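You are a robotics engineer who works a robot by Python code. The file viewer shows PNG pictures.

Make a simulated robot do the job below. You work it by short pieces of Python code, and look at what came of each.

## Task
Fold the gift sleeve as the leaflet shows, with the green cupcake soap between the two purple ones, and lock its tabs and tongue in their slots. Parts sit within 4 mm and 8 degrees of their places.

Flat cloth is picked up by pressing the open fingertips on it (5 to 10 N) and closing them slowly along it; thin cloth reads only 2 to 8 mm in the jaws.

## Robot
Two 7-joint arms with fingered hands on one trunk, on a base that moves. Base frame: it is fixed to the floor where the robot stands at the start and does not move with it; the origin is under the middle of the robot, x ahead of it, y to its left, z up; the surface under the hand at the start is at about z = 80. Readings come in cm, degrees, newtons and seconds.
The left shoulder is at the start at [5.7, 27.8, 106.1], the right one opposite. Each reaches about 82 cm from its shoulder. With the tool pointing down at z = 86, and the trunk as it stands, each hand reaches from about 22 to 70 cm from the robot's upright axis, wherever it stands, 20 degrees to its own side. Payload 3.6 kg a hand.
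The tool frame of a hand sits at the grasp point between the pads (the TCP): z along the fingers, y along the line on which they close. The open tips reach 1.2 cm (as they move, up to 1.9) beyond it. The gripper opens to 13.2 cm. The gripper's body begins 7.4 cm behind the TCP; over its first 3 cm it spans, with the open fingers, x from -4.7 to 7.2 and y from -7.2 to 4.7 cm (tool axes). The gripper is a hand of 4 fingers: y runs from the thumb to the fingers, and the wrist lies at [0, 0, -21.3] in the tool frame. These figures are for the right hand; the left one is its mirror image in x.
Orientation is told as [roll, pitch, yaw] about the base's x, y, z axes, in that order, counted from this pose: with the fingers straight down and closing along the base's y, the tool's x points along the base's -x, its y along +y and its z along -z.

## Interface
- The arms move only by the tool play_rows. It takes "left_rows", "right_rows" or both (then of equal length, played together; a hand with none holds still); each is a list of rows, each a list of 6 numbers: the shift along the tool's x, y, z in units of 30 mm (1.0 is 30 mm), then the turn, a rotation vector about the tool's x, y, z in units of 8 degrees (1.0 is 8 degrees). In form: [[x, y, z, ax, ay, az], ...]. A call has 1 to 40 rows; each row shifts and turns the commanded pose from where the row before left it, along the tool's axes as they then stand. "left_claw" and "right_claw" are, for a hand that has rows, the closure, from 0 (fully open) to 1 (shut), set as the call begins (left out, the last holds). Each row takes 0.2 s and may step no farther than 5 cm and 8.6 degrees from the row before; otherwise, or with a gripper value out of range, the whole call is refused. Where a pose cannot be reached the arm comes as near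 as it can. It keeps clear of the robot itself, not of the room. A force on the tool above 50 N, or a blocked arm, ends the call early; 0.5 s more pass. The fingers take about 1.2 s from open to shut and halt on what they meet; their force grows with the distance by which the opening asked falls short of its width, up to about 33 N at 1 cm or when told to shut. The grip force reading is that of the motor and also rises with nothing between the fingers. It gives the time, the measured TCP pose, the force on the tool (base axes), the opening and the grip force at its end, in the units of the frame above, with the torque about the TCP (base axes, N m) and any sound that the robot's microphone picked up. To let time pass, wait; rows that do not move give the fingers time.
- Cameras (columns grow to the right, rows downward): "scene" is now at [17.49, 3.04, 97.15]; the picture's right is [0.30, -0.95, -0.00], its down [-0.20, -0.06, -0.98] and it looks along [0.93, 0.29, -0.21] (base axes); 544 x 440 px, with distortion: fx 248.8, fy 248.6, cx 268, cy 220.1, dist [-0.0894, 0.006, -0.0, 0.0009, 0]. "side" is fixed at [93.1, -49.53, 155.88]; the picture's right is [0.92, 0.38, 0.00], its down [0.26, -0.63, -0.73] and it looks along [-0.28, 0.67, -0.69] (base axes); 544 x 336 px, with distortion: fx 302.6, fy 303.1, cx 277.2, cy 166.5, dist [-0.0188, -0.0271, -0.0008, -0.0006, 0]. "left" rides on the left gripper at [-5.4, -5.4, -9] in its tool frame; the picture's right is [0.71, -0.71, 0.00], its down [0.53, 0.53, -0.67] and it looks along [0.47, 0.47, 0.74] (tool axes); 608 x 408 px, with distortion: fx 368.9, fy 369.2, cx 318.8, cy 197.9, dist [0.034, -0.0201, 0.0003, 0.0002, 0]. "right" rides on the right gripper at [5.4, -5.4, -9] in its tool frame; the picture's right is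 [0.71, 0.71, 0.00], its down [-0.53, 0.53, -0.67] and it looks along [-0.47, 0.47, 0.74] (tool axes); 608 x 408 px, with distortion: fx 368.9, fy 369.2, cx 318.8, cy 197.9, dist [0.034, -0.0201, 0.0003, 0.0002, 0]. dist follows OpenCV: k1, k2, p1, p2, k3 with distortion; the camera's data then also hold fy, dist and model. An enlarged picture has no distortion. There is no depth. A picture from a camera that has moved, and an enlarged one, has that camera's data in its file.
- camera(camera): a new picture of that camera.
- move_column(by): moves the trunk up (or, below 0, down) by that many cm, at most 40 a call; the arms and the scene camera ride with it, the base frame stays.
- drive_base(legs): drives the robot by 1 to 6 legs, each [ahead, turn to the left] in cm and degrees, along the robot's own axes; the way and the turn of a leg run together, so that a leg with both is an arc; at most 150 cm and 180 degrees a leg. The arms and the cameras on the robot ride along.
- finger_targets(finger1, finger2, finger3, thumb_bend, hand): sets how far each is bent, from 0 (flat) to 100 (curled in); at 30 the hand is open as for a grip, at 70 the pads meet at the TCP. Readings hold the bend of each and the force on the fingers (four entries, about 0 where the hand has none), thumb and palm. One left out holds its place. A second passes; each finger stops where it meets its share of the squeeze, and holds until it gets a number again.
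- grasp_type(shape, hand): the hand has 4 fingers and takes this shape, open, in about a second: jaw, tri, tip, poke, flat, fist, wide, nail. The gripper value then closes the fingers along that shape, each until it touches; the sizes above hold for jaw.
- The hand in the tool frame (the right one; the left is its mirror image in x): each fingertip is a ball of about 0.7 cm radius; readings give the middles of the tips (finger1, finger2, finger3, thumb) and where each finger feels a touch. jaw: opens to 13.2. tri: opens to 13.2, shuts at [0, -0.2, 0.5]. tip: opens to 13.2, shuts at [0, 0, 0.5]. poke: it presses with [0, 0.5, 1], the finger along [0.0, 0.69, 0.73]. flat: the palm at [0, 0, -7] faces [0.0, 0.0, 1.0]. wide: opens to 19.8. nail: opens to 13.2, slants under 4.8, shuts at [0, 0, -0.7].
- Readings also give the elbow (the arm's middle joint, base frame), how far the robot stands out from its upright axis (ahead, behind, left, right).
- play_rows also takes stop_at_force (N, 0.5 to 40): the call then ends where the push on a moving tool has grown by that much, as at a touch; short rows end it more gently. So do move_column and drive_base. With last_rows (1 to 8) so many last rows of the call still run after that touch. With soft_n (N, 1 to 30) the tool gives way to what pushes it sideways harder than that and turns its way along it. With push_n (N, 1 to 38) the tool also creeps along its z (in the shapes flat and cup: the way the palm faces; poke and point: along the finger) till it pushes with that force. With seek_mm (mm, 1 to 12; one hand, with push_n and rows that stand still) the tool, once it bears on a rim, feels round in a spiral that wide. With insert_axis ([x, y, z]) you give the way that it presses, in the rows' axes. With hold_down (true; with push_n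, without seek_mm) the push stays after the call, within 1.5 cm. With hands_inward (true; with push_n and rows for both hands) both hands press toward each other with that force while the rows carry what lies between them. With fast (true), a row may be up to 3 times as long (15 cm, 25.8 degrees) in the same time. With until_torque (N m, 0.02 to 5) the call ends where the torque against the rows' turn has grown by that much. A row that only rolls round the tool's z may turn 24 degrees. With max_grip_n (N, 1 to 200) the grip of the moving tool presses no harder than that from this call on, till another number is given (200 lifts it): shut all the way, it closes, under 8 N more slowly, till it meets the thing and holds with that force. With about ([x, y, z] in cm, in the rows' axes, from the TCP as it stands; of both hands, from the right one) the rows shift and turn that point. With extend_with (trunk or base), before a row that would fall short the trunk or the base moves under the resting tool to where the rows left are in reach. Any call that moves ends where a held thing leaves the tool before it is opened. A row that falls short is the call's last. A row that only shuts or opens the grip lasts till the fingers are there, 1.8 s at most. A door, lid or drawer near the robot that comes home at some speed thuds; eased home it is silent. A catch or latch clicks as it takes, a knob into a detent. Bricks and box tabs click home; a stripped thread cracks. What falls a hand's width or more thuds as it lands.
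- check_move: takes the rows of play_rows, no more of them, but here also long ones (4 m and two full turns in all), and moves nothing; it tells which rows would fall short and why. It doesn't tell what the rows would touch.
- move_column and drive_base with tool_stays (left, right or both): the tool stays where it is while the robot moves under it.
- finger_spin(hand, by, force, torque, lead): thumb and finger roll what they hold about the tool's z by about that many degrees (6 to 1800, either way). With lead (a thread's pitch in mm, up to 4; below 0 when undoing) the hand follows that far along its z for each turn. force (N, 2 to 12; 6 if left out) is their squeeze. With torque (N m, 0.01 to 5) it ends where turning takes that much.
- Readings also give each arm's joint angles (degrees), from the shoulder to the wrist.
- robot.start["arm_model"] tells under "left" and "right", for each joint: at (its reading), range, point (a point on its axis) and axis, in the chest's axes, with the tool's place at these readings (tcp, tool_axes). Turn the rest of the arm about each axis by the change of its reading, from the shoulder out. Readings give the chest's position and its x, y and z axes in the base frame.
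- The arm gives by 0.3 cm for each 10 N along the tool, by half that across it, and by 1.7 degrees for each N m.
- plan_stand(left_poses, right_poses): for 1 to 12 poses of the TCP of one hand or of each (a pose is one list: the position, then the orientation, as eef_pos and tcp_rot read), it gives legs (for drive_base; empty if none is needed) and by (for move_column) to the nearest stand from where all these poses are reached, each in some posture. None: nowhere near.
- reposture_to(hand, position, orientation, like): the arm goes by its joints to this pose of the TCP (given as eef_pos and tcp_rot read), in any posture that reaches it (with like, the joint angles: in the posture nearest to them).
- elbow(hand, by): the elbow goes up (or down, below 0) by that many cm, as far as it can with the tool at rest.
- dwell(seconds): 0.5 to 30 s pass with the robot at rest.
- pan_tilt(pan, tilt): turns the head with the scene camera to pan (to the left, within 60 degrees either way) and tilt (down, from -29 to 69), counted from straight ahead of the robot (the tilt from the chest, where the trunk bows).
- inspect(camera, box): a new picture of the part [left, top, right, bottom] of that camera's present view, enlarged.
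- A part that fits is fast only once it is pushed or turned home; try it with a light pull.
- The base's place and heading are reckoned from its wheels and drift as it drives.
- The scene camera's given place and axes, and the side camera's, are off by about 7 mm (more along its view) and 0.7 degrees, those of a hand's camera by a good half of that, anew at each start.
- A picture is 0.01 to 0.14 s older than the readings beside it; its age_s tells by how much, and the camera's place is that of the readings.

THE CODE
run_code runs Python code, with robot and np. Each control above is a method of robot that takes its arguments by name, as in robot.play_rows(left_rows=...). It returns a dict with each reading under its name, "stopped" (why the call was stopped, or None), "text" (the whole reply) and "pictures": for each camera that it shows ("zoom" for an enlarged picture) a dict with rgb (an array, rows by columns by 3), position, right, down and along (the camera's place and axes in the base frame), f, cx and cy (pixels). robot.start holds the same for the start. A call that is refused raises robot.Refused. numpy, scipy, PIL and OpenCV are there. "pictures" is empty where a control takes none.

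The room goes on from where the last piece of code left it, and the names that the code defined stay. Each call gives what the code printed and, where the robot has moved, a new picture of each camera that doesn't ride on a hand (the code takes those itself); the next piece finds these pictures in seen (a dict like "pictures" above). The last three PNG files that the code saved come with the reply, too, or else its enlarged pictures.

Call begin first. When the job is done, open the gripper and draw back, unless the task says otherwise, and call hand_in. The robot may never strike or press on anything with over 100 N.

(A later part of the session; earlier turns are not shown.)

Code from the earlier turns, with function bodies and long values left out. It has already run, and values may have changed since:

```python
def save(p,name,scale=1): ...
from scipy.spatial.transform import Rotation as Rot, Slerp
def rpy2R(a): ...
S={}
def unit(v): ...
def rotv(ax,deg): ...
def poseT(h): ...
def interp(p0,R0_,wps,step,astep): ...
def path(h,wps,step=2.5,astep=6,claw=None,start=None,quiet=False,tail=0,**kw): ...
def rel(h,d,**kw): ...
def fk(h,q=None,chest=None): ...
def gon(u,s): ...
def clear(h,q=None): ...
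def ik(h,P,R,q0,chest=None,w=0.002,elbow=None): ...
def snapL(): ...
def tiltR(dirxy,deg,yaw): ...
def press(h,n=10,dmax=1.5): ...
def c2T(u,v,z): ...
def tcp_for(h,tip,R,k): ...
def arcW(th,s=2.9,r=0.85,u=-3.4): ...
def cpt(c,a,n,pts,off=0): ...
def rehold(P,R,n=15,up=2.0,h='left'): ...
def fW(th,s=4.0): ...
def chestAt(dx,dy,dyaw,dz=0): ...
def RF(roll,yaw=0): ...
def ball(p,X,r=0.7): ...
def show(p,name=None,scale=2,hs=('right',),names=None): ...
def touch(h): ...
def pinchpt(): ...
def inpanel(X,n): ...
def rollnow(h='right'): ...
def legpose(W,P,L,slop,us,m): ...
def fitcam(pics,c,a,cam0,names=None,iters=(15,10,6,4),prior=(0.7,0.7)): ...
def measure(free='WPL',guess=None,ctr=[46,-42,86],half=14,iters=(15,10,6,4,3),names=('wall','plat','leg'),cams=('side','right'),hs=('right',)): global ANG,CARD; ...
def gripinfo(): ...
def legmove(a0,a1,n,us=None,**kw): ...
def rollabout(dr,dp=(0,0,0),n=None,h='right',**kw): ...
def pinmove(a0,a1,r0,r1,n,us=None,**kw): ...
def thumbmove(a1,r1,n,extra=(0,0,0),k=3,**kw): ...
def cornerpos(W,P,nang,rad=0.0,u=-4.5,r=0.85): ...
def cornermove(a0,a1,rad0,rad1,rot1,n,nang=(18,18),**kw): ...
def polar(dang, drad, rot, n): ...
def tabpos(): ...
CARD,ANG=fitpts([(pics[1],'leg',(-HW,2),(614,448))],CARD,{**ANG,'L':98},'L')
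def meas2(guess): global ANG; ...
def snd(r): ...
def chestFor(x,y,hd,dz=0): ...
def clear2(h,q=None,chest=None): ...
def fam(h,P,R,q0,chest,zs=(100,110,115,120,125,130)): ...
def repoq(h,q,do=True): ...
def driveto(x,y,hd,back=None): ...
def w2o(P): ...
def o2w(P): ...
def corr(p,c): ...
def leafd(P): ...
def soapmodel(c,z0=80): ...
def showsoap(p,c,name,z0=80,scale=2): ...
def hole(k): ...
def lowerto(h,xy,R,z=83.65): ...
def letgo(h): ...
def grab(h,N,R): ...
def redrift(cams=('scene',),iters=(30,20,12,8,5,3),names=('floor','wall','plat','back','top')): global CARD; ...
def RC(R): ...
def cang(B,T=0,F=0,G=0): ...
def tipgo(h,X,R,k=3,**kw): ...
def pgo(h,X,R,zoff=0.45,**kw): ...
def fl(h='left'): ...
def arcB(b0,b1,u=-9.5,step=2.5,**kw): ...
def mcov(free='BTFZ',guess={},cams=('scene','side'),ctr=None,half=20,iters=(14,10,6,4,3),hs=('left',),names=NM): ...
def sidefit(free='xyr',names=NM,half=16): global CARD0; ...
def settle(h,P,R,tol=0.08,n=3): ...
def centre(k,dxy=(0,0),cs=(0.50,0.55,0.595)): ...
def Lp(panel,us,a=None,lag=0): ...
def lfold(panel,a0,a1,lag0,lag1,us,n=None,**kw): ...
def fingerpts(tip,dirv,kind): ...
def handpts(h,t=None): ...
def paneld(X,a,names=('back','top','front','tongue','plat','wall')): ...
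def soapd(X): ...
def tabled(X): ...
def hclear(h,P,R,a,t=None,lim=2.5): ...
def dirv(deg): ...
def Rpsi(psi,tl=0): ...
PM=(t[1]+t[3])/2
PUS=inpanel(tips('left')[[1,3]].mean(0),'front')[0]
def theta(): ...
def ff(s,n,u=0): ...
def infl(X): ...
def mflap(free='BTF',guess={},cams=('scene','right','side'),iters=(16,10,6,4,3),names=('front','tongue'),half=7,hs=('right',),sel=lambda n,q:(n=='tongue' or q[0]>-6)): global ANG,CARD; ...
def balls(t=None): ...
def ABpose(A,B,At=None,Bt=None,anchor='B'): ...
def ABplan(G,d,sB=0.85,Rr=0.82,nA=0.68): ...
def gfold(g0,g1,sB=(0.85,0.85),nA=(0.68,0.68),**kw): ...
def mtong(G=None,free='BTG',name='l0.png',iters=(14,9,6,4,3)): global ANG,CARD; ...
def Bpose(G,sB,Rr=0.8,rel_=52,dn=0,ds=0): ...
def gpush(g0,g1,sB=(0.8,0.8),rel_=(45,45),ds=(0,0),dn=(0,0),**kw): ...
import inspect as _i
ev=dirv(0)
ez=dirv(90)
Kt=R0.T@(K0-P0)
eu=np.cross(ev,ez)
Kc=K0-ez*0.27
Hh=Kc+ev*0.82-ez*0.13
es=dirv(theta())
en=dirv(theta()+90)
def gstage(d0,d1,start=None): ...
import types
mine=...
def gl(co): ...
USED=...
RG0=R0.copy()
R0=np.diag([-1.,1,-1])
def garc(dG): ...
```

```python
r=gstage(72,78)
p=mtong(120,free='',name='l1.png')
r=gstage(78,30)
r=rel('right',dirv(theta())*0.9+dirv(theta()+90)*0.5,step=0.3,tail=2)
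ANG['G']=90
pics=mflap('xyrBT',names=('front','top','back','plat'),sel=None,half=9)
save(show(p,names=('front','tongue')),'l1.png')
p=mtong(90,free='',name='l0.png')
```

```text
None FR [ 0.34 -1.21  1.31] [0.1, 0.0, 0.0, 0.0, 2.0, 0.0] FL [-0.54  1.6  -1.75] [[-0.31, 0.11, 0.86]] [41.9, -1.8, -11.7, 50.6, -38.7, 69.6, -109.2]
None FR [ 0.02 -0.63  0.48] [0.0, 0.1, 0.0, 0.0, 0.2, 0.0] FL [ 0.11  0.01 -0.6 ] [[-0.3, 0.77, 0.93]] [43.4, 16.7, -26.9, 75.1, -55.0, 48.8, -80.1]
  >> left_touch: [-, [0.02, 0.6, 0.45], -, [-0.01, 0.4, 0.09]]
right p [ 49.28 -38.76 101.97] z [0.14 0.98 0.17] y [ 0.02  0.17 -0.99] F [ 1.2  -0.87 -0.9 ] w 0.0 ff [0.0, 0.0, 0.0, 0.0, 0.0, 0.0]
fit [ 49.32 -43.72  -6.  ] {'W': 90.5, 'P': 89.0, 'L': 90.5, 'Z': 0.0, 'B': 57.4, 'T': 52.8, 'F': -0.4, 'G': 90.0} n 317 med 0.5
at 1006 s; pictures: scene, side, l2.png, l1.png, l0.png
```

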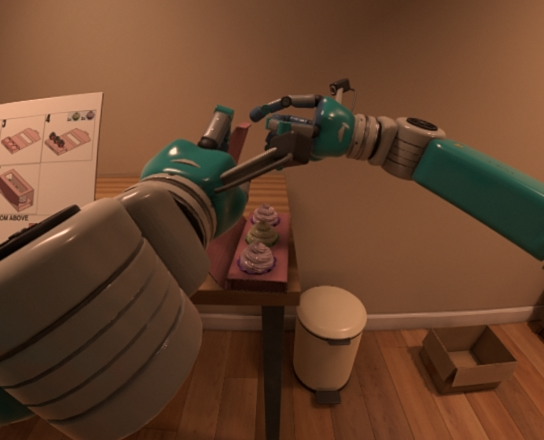

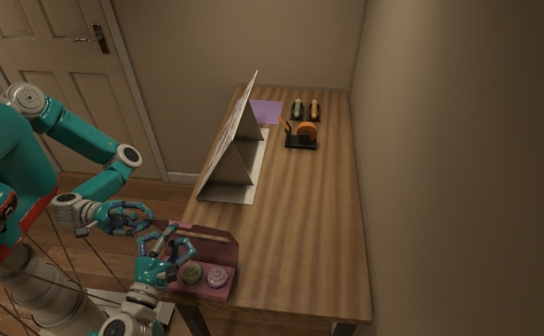

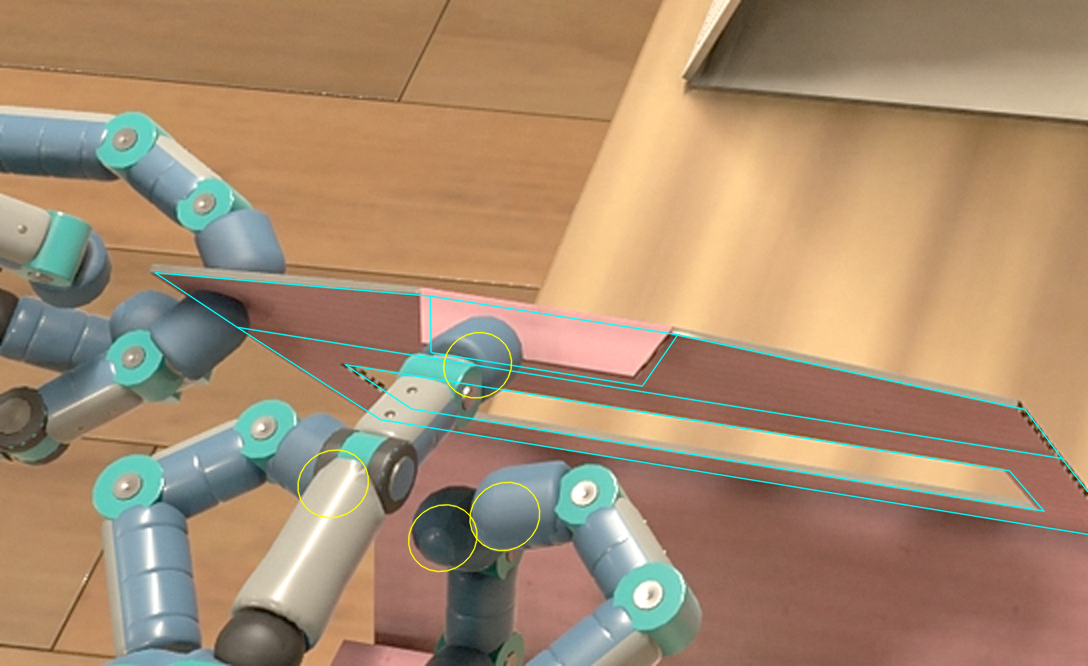

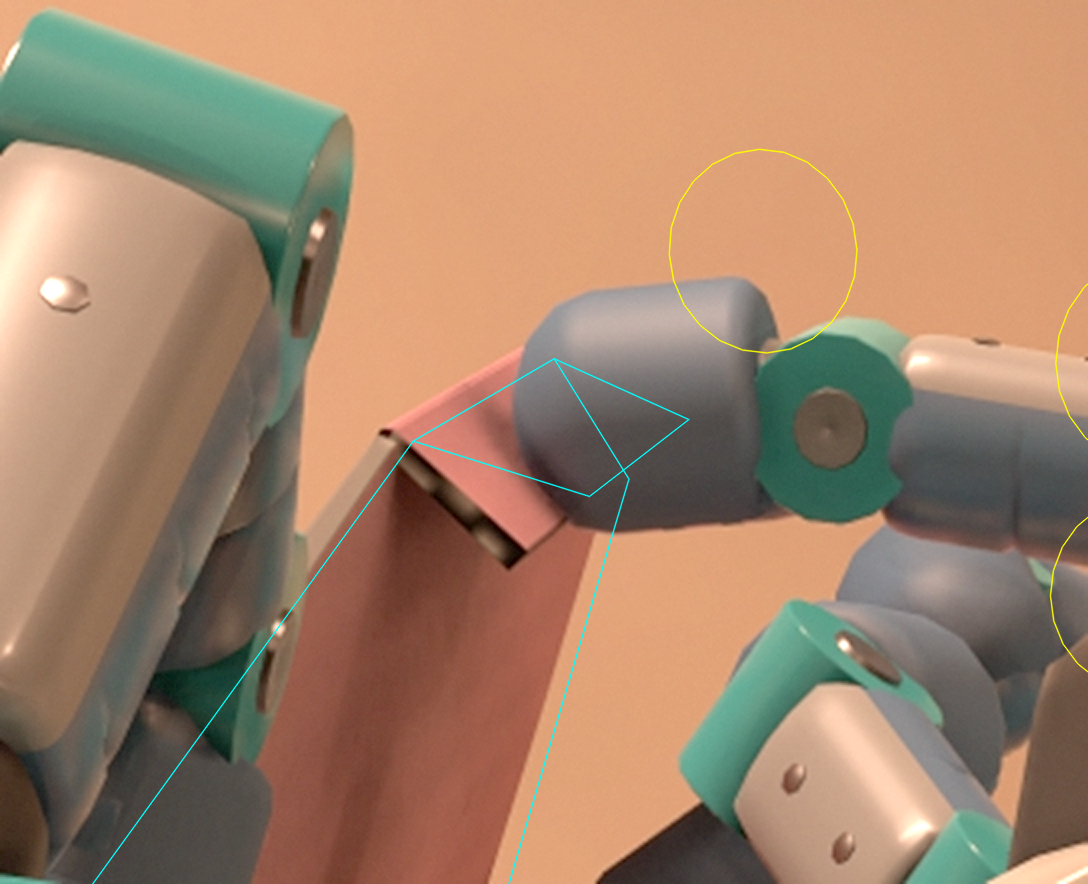

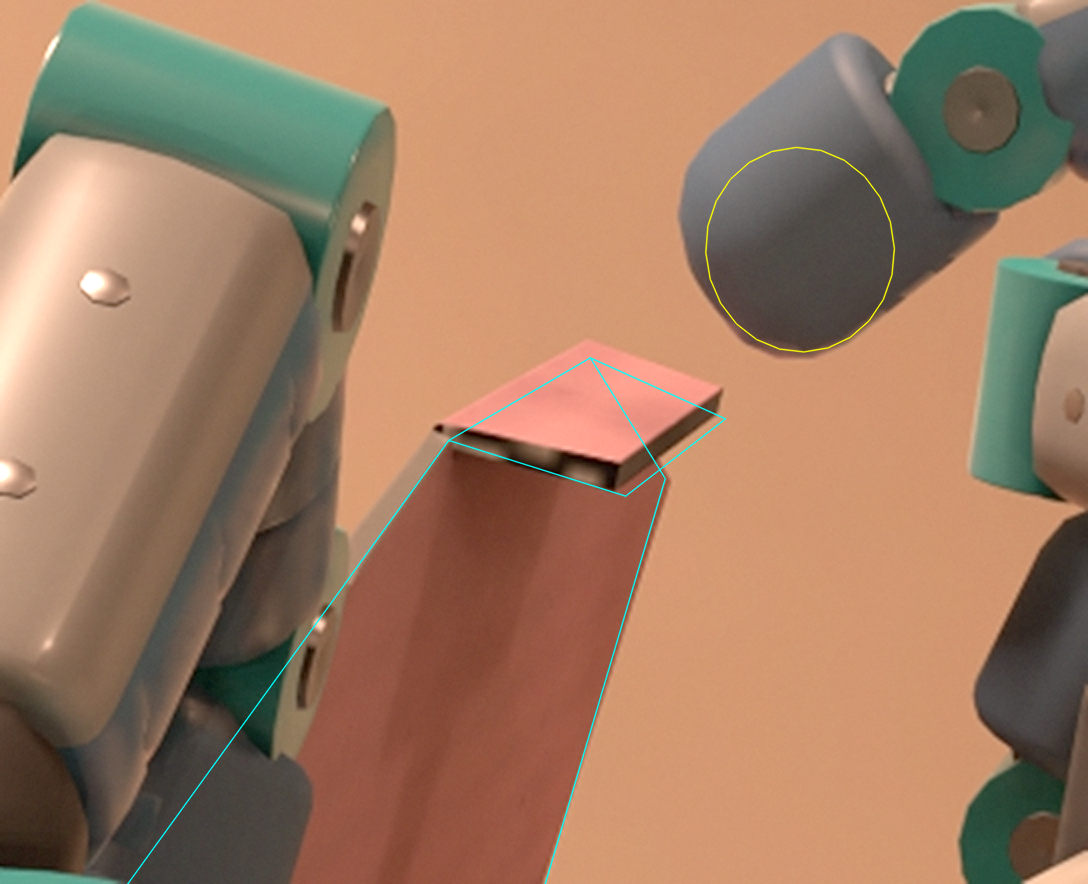

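```python
Pn,Rn=garc(30); Pn=Pn+es*0.9+en*0.5
Hh=Hh-en*0.25; Kc=Kc-en*0.25
P,R=garc(24)
path('right',[(P+es*0.4,R),(P,R)],start=(Pn,Rn),step=0.3,astep=3,quiet=True)
r=gstage(24,60)
p=mtong(110,free='',name='l1.png')
r=gstage(60,82)
p=mtong(120,free='',name='l0.png')
```

```text
None FR [-0.01 -1.66  1.1 ] [0.1, 0.0, 0.0, 0.1, 1.6, 0.1] FL [ 0.15  1.75 -0.89] [[-0.52, 0.34, 0.88]] [40.3, 2.9, -15.9, 59.8, -43.2, 61.8, -101.7]
None FR [ 0.35 -1.95  1.62] [0.0, 0.0, 0.0, 0.0, 2.3, 0.0] FL [ 0.19  1.27 -1.52] [[-0.51, 0.01, 0.87]] [42.7, -3.1, -10.9, 48.1, -37.4, 71.2, -111.1]
at 1012 s; pictures: scene, side, l1.png, l0.png
```

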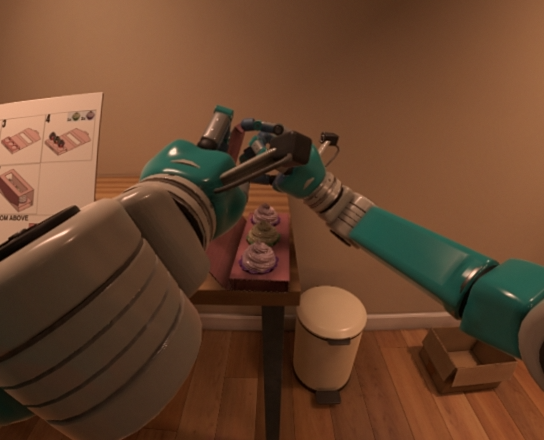

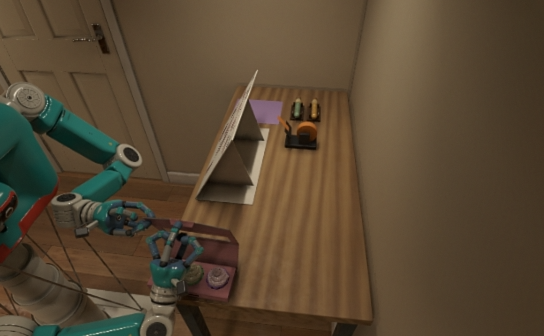

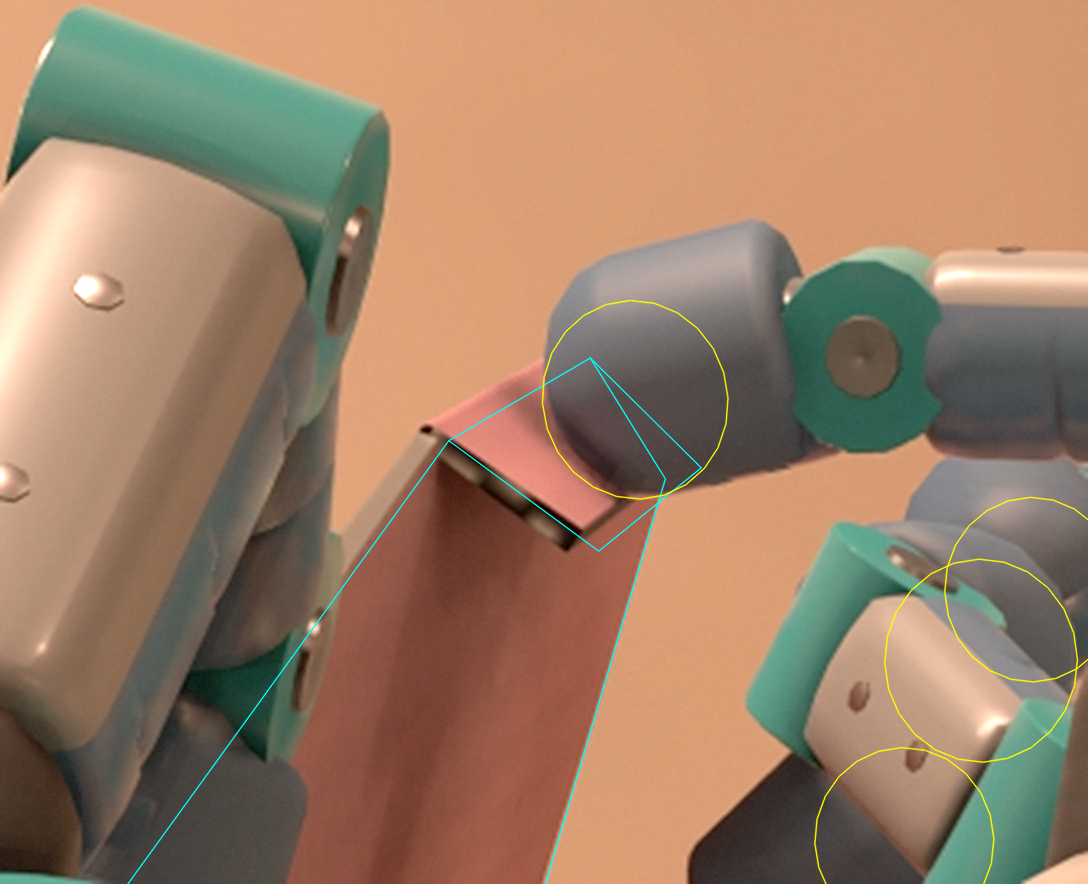

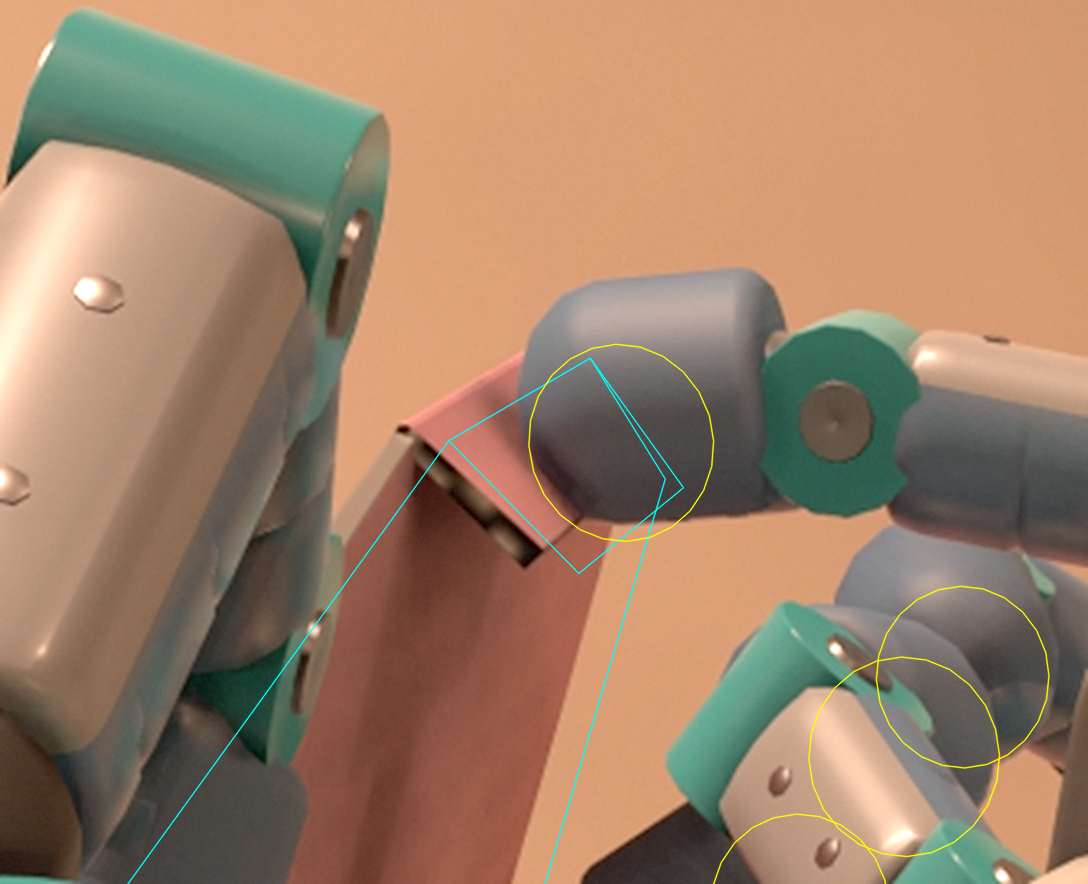

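```python
r=rel('right',-ez*0.11,step=0.05,tail=3,quiet=True); print(fl('right'),S['right_finger forces'])
p=mtong(120,free='',name='l0.png')
```

```text
[ 0.22 -1.38  2.12] [0.0, 0.0, 0.0, 0.0, 2.2, 0.0]
at 1013 s; pictures: scene, side, l0.png
```

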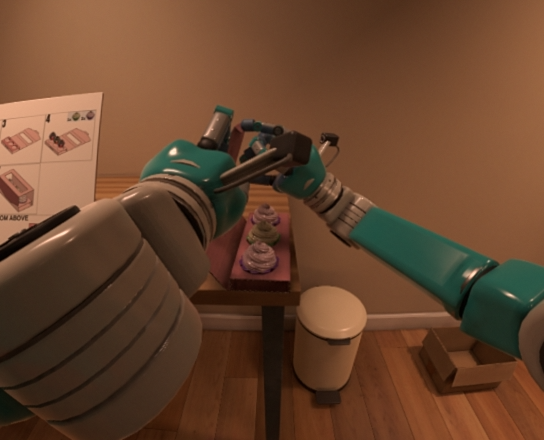

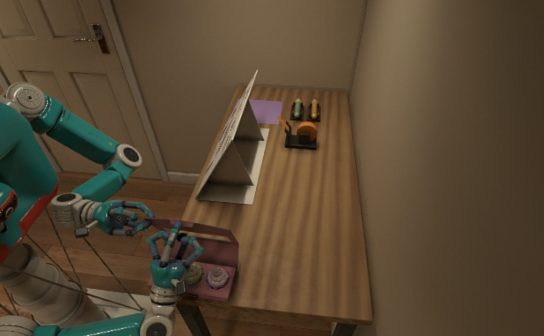

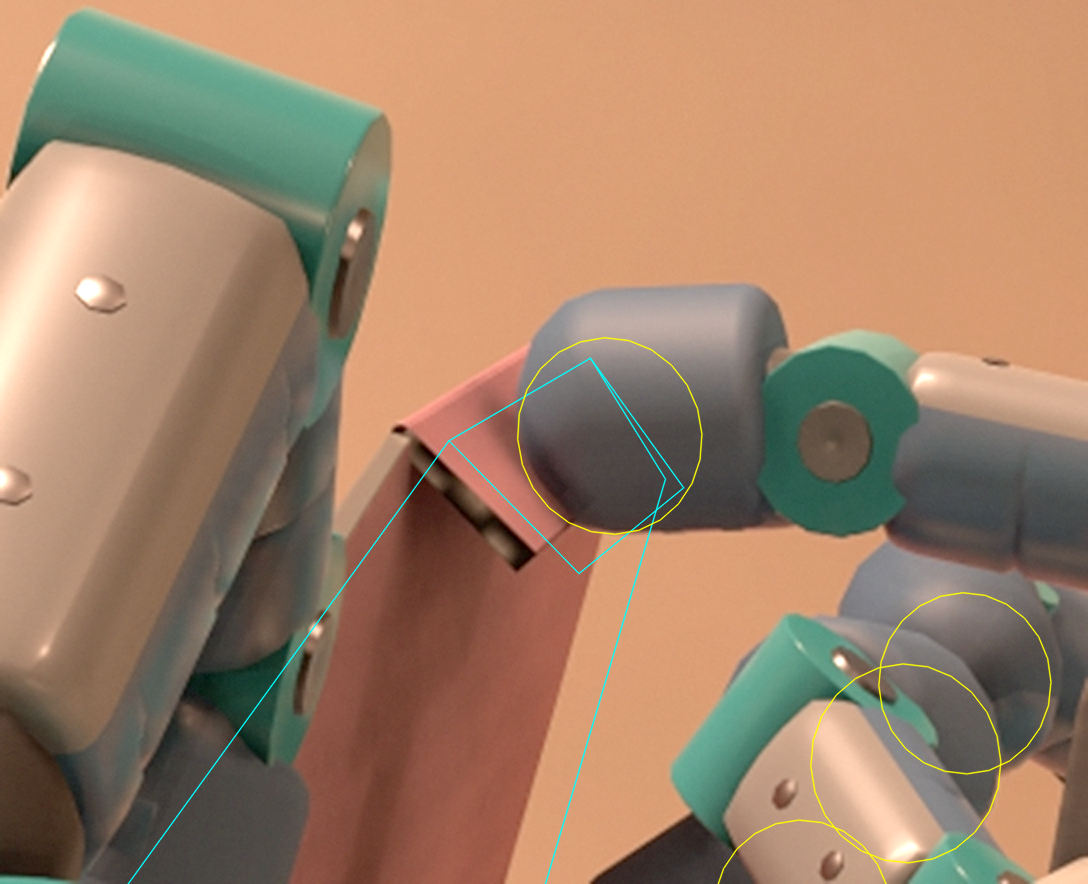

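```python
r=rel('right',ez*0.11,step=0.1,quiet=True)
r=gstage(82,30)
r=rel('right',dirv(theta())*0.9+dirv(theta()+90)*0.5,step=0.3,tail=2)
ANG['G']=87
pics=mflap('xyrBT',names=('front','top','back','plat'),sel=None,half=9)
p=mtong(87,free='',name='l0.png')
```

```text
None FR [ 0.08 -0.11  0.27] [0.1, 0.1, 0.0, 0.0, 0.3, 0.0] FL [ 0.52  0.01 -0.55] [[-0.38, 0.76, 0.71]] [43.7, 16.7, -27.3, 75.0, -55.0, 48.1, -80.1]
  >> left_touch: [-, [0.01, 0.67, 0.47], -, [-0.01, 0.38, 0.08]]
right p [ 49.39 -38.39 102.15] z [0.15 0.98 0.16] y [ 0.02  0.16 -0.99] F [-0.03 -0.1   0.4 ] w 0.0 ff [0.0, 0.0, 0.0, 0.0, 0.0, 0.1]
fit [ 49.45 -43.83  -4.88] {'W': 90.5, 'P': 89.0, 'L': 90.5, 'Z': 0.0, 'B': 56.7, 'T': 52.5, 'F': -0.4, 'G': 87.0} n 320 med 0.51
at 1020 s; pictures: scene, side, l1.png, l2.png, l0.png
```

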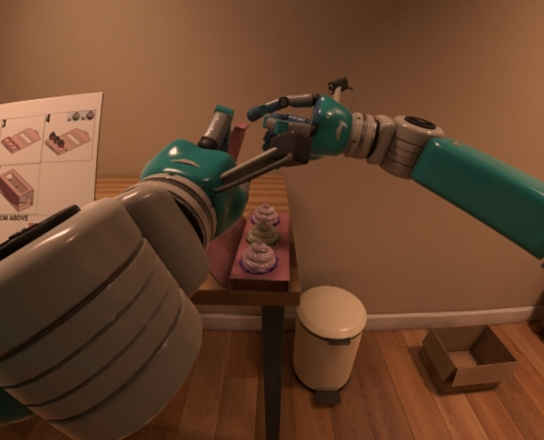

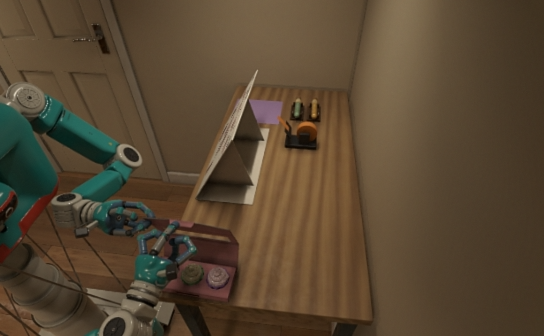

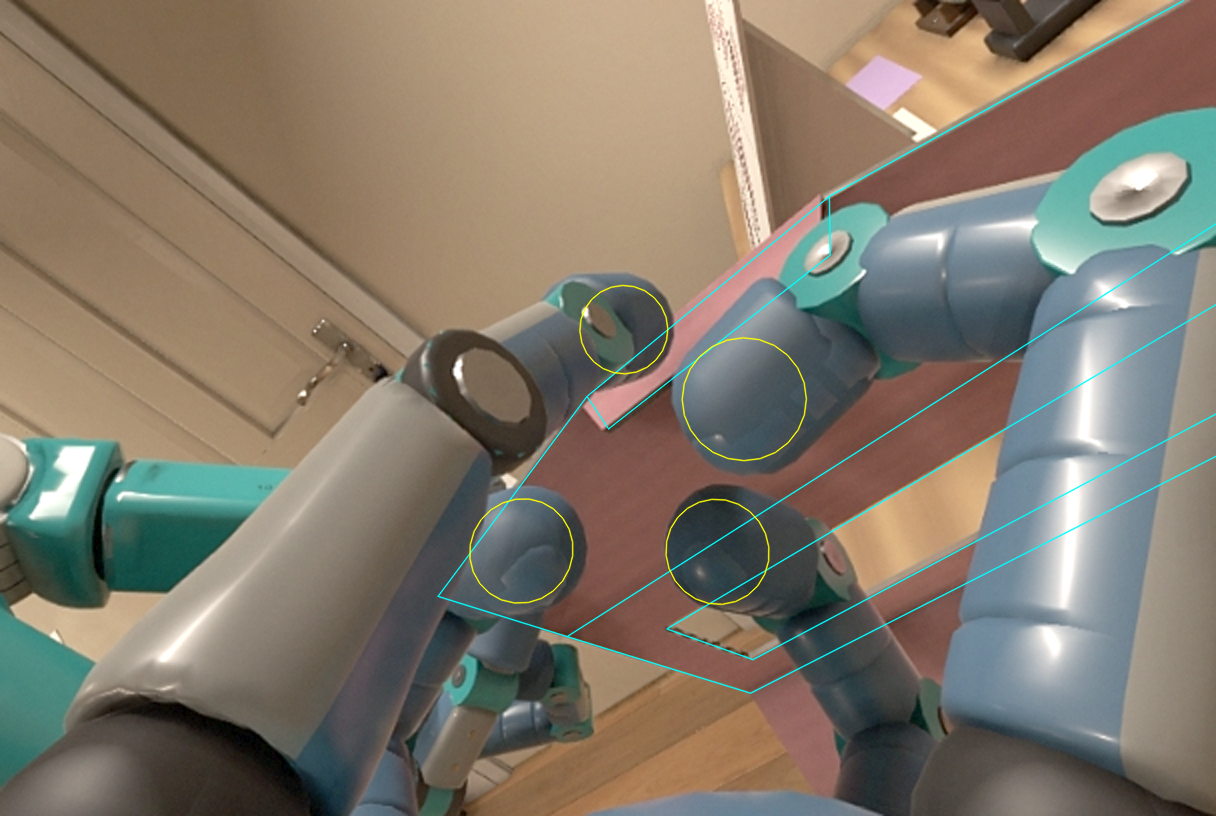

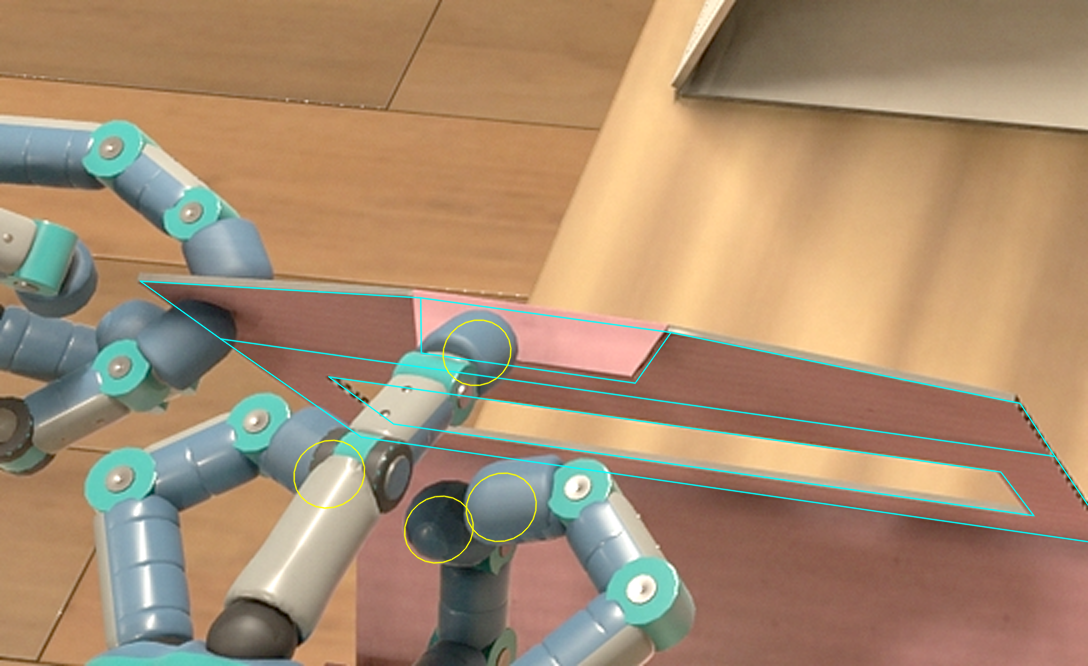

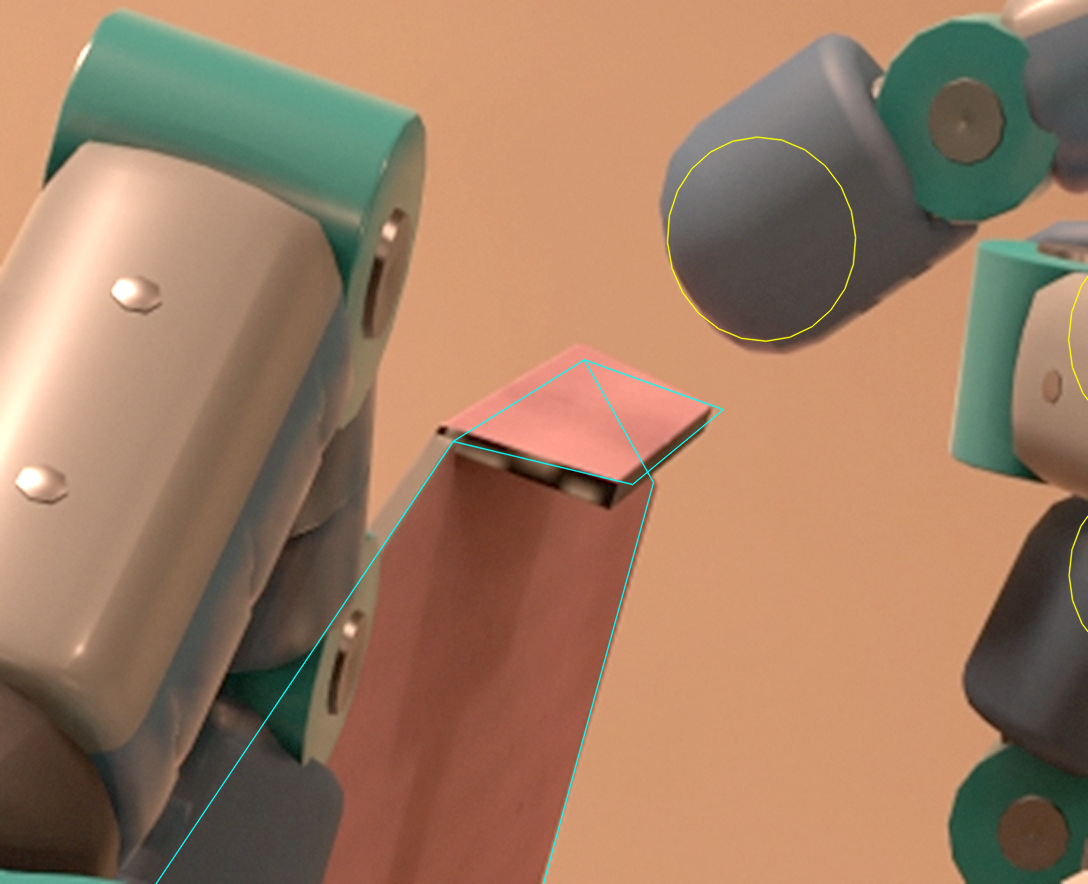

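```python
ANG['G']=91
t=np.array(S['right_fingertips'])
for tl in(46,55,62,70):
  for sp in(90,135,180):
    R=RC(tiltR([.25,.97],tl,sp)); P=c2T(-3.5,1.5,2.9)-R@t[3]
    thd=R@unit([0,0.69,0.73])
    q,e=ik('right',P,R,S['right_joint angles'])
    print(tl,sp,'thumb dir',thd.round(2),'q',q.round(),round(e,2))
    for a in(cang(47,108,0,91),cang(52,108,0,91)): print('    ',hclear('right',P,R,a,lim=1.6))
```

```text
46 90 thumb dir [-0.49  0.6  -0.63] q [  38.   20.  -32.   90. -121.   67.   45.] 0.01
     {'f2/card': 1.0, 'f2/soap': 1.3, 'f3/card': -0.4, 'th/card': 0.8, 'th/soap': 1.3, 'thtip/card': 0.0, 'thtip/soap': 0.9, 'body/card': 1.0}
     {'f2/card': 1.0, 'f2/soap': 1.3, 'f3/card': -0.9, 'th/card': 0.8, 'th/soap': 1.3, 'thtip/card': 0.0, 'thtip/soap': 0.9, 'body/card': 0.4}
46 135 thumb dir [-0.29  0.22 -0.93] q [  40.   23.  -37.   90. -117.   63.    3.] 0.0
     {'f2/card': 1.2, 'f3/soap': 1.0, 'th/card': 0.7, 'th/soap': 1.2, 'thtip/card': 0.1, 'thtip/soap': 0.8, 'body/card': 1.1}
     {'f2/card': 1.2, 'f3/card': 0.9, 'f3/soap': 1.0, 'th/card': -0.5, 'th/soap': 1.2, 'thtip/card': 0.1, 'thtip/soap': 0.8, 'body/card': 0.4}
46 180 thumb dir [ 0.18  0.   -0.98] q [  44.   28.  -44.   91. -113.   57.  -39.] 0.0
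     {'f3/card': 1.0, 'f3/soap': 1.3, 'th/card': 1.3, 'th/soap': 1.1, 'thtip/card': 0.2, 'thtip/soap': 0.8, 'body/card': 1.0, 'cam/card': 1.4}
     {'f3/card': 1.0, 'f3/soap': 1.3, 'th/card': 0.1, 'th/soap': 1.1, 'thtip/card': 0.2, 'thtip/soap': 0.8, 'body/card': 0.4}
55 90 thumb dir [-0.46  0.69 -0.56] q [  32.   18.  -27.   90. -117.   62.   36.] 0.0
     {'f1/table': 1.3, 'f2/card': 0.6, 'f2/soap': 1.2, 'f2tip/card': 1.6, 'f3/card': 0.0, 'th/card': 0.7, 'th/soap': 1.3, 'thtip/card': 0.0, 'thtip/soap': 0.9}
     {'f1/table': 1.3, 'f2/card': 0.6, 'f2/soap': 1.2, 'f2tip/card': 1.6, 'f3/card': -0.9, 'th/card': 0.7, 'th/soap': 1.3, 'thtip/card': 0.0, 'thtip/soap': 0.9, 'body/card': 1.4}
55 135 thumb dir [-0.24  0.36 -0.9 ] q [  36.   24.  -35.   90. -111.   55.   -5.] 0.0
     {'f2/card': 1.0, 'f2/table': 1.0, 'f2tip/card': 1.3, 'f3/soap': 1.2, 'th/card': 1.3, 'th/soap': 1.4, 'thtip/card': 0.1, 'thtip/soap': 0.9}
     {'f2/card': 1.0, 'f2/table': 1.0, 'f2tip/card': 1.3, 'f3/card': 1.4, 'f3/soap': 1.2, 'th/card': 0.5, 'th/soap': 1.4, 'thtip/card': 0.1, 'thtip/soap': 0.9, 'body/card': 1.4}
55 180 thumb dir [ 0.23  0.14 -0.96] q [  39.   28.  -42.   91. -108.   49.  -47.] 0.0
     {'f2/table': 1.3, 'f3/card': 0.6, 'f3/soap': 1.2, 'f3tip/card': 1.6, 'th/card': 1.4, 'th/soap': 1.2, 'thtip/card': 0.2, 'thtip/soap': 0.8}
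     {'f2/table': 1.3, 'f3/card': 0.6, 'f3/soap': 1.2, 'f3tip/card': 1.6, 'th/card': 1.1, 'th/soap': 1.2, 'thtip/card': 0.2, 'thtip/soap': 0.8, 'body/card': 1.5}
62 90 thumb dir [-0.44  0.75 -0.49] q [  31.   22.  -31.   89. -106.   51.   31.] 0.0
     {'f1/table': 0.9, 'f1tip/card': 1.5, 'f2/card': 0.3, 'f2/soap': 1.2, 'f2tip/card': 1.3, 'f3/card': 0.5, 'th/card': 0.6, 'th/soap': 1.3, 'thtip/card': 0.0, 'thtip/soap': 0.9}
     {'f1/table': 0.9, 'f1tip/card': 1.5, 'f2/card': 0.3, 'f2/soap': 1.2, 'f2tip/card': 1.3, 'f3/card': -0.5, 'th/card': 0.6, 'th/soap': 1.3, 'thtip/card': 0.0, 'thtip/soap': 0.9}
62 135 thumb dir [-0.21  0.46 -0.86] q [  34.   26.  -37.   89. -103.   46.  -12.] 0.0
     {'f1/card': 1.5, 'f2/card': 0.8, 'f2/table': 0.5, 'f2tip/card': 1.1, 'f3/soap': 1.3, 'th/card': 1.3, 'th/soap': 1.5, 'thtip/card': 0.1, 'thtip/soap': 0.9}
     {'f1/card': 1.5, 'f2/card': 0.8, 'f2/table': 0.5, 'f2tip/card': 1.1, 'f3/soap': 1.3, 'th/card': 1.2, 'th/soap': 1.5, 'thtip/card': 0.1, 'thtip/soap': 0.9}
62 180 thumb dir [ 0.27  0.25 -0.93] q [ 36.  29. -42.  89. -99.  42. -56.] 0.0
     {'f2/table': 0.9, 'f2tip/card': 1.5, 'f3/card': 0.3, 'f3/soap': 1.1, 'f3tip/card': 1.3, 'th/card': 1.4, 'th/soap': 1.3, 'thtip/card': 0.2, 'thtip/soap': 0.8}
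     {'f2/table': 0.9, 'f2tip/card': 1.5, 'f3/card': 0.3, 'f3/soap': 1.1, 'f3tip/card': 1.3, 'th/card': 1.4, 'th/soap': 1.3, 'thtip/card': 0.2, 'thtip/soap': 0.8}
70 90 thumb dir [-0.42  0.81 -0.41] q [ 55.  42. -77.  87. -27.  13. -17.] 0.0
     {'f1/card': 1.4, 'f1/table': 0.4, 'f1tip/card': 1.4, 'f2/card': -0.1, 'f2/soap': 1.1, 'f2tip/card': 1.0, 'f3/card': 1.1, 'th/card': 0.5, 'th/soap': 1.4, 'thtip/card': 0.0, 'thtip/soap': 0.9}
     {'f1/card': 1.4, 'f1/table': 0.4, 'f1tip/card': 1.4, 'f2/card': -0.1, 'f2/soap': 1.1, 'f2tip/card': 1.0, 'f3/card': 0.0, 'th/card': 0.5, 'th/soap': 1.4, 'thtip/card': 0.0, 'thtip/soap': 0.9}
70 135 thumb dir [-0.17  0.57 -0.8 ] q [ 38.  33. -49.  87. -79.  30. -27.] 0.0
     {'f1/card': 1.4, 'f1/table': 1.6, 'f1tip/card': 1.6, 'f2/card': 0.6, 'f2/table': -0.1, 'f2tip/card': 0.9, 'f3/soap': 1.4, 'th/card': 1.2, 'thtip/card': 0.1, 'thtip/soap': 0.9}
     {'f1/card': 1.4, 'f1/table': 1.6, 'f1tip/card': 1.6, 'f2/card': 0.6, 'f2/table': -0.1, 'f2tip/card': 0.9, 'f3/soap': 1.4, 'th/card': 1.2, 'thtip/card': 0.1, 'thtip/soap': 0.9}
70 180 thumb dir [ 0.31  0.37 -0.87] q [ 34.  29. -43.  87. -85.  35. -71.] 0.0
     {'f2/card': 1.4, 'f2/table': 0.3, 'f2tip/card': 1.4, 'f3/card': -0.0, 'f3/soap': 1.1, 'f3tip/card': 1.0, 'th/card': 1.3, 'th/soap': 1.4, 'thtip/card': 0.2, 'thtip/soap': 0.8}
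     {'f2/card': 1.4, 'f2/table': 0.3, 'f2tip/card': 1.4, 'f3/card': -0.0, 'f3/soap': 1.1, 'f3tip/card': 1.0, 'th/card': 1.3, 'th/soap': 1.4, 'thtip/card': 0.2, 'thtip/soap': 0.8}
at 1020 s; pictures: none, as the robot has not moved
```

```python
pl,Rl=poseT('left'); print('pinch',inpanel(pl+Rl@PM,'front').round(2),PUS, 'dR',Rot.from_matrix(Rl@Lp('front',PUS[:2])[1].T).as_rotvec(degrees=True).round(1))
RH=RC(tiltR([.25,.97],50,145)); t=np.array(S['right_fingertips'])
for a in(cang(45,108,0,91),cang(45,108,6,91)): print(hclear('right',c2T(-3.5,1.5,2.9)-RH@t[3],RH,a,lim=2))
p,R=poseT('right')
wps=[(p-ev*7,R),(c2T(-3.5,-3,10)-RH@t[3],RH),(c2T(-3.5,0.6,5.2)-RH@t[3],RH),(c2T(-3.5,1.3,4.4)-RH@t[3],RH)]
q=S['right_joint angles']
for P,Q in interp(p,R,wps,2.5,10):
    q,e=ik('right',P,Q,q); print(q.round(),round(e,2),hclear('right',P,Q,ANG,lim=1.5))
```

```text
pinch [[-9.44  2.99  0.06]] [-9.44  2.97 -0.02] dR [-0.6 -0.  -0.2]
{'f1/card': 1.7, 'f2/card': 1.3, 'f2/table': 1.3, 'f2tip/card': 1.6, 'f3/soap': 0.9, 'f3tip/soap': 2.0, 'th/card': 1.3, 'th/soap': 1.3, 'thtip/card': 0.2, 'thtip/soap': 0.9, 'body/card': 1.8}
{'f1/card': 1.7, 'f2/card': 1.3, 'f2/table': 1.3, 'f2tip/card': 1.6, 'f3/soap': 0.9, 'f3tip/soap': 2.0, 'th/card': 0.7, 'th/soap': 1.3, 'thtip/card': 0.2, 'thtip/soap': 0.9, 'body/card': 1.7}
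[ 42.  21. -26.  78. -54.  50. -78.] 0.0 {}
[ 40.  23. -24.  80. -53.  51. -78.] 0.0 {}
[ 39.  25. -23.  81. -52.  53. -78.] 0.0 {}
[ 39.  31. -28.  87. -57.  47. -67.] 0.0 {}
[ 40.  37. -34.  92. -63.  42. -55.] 0.0 {}
[ 43.  42. -40.  96. -71.  38. -41.] 0.0 {}
[ 47.  45. -47.  99. -80.  37. -26.] 0.0 {}
[ 51.  47. -51. 100. -89.  40. -11.] 0.0 {}
[ 54.  47. -55. 101. -96.  45.   0.] 0.0 {}
[ 54.  44. -56.  99. -98.  44.   1.] 0.0 {}
[  53.   42.  -58.   97. -100.   43.    1.] 0.0 {}
[  53.   39.  -59.   94. -101.   41.    0.] 0.0 {}
[  53.   38.  -59.   93. -102.   41.    0.] 0.0 {}
at 1020 s; pictures: none, as the robot has not moved
```

```python
r=path('right',wps,step=2.0,astep=7,tail=2); print(S['right_joint angles'])
pics=mcov('xyr',cams=('scene','side','right'),ctr=c2T(-2,3,4),half=13,names=('plat','wall'),hs=('right',),iters=(8,5,3))
```

```text
>> left_touch: [-, [-0.02, 0.58, 0.5], -, [-0.03, 0.45, 0.06]]
right p [ 45.92 -42.86  84.72] z [ 0.25  0.72 -0.64] y [-0.53 -0.45 -0.72] F [-0.6  0.8  0.2] w 0.0 ff [0.0, 0.0, 0.0, 0.0, 0.0, 0.1]
[56.4, 39.7, -64.6, 93.3, -99.5, 36.7, 1.4]
fit [ 49.35 -43.53  -4.75] {'W': 90.5, 'P': 89.0, 'L': 90.5, 'Z': 0.0, 'B': 56.7, 'T': 52.5, 'F': -0.4, 'G': 91.0} n 388 med 1.15
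at 1023 s; pictures: scene, side, l0.png, l1.png, l2.png
```

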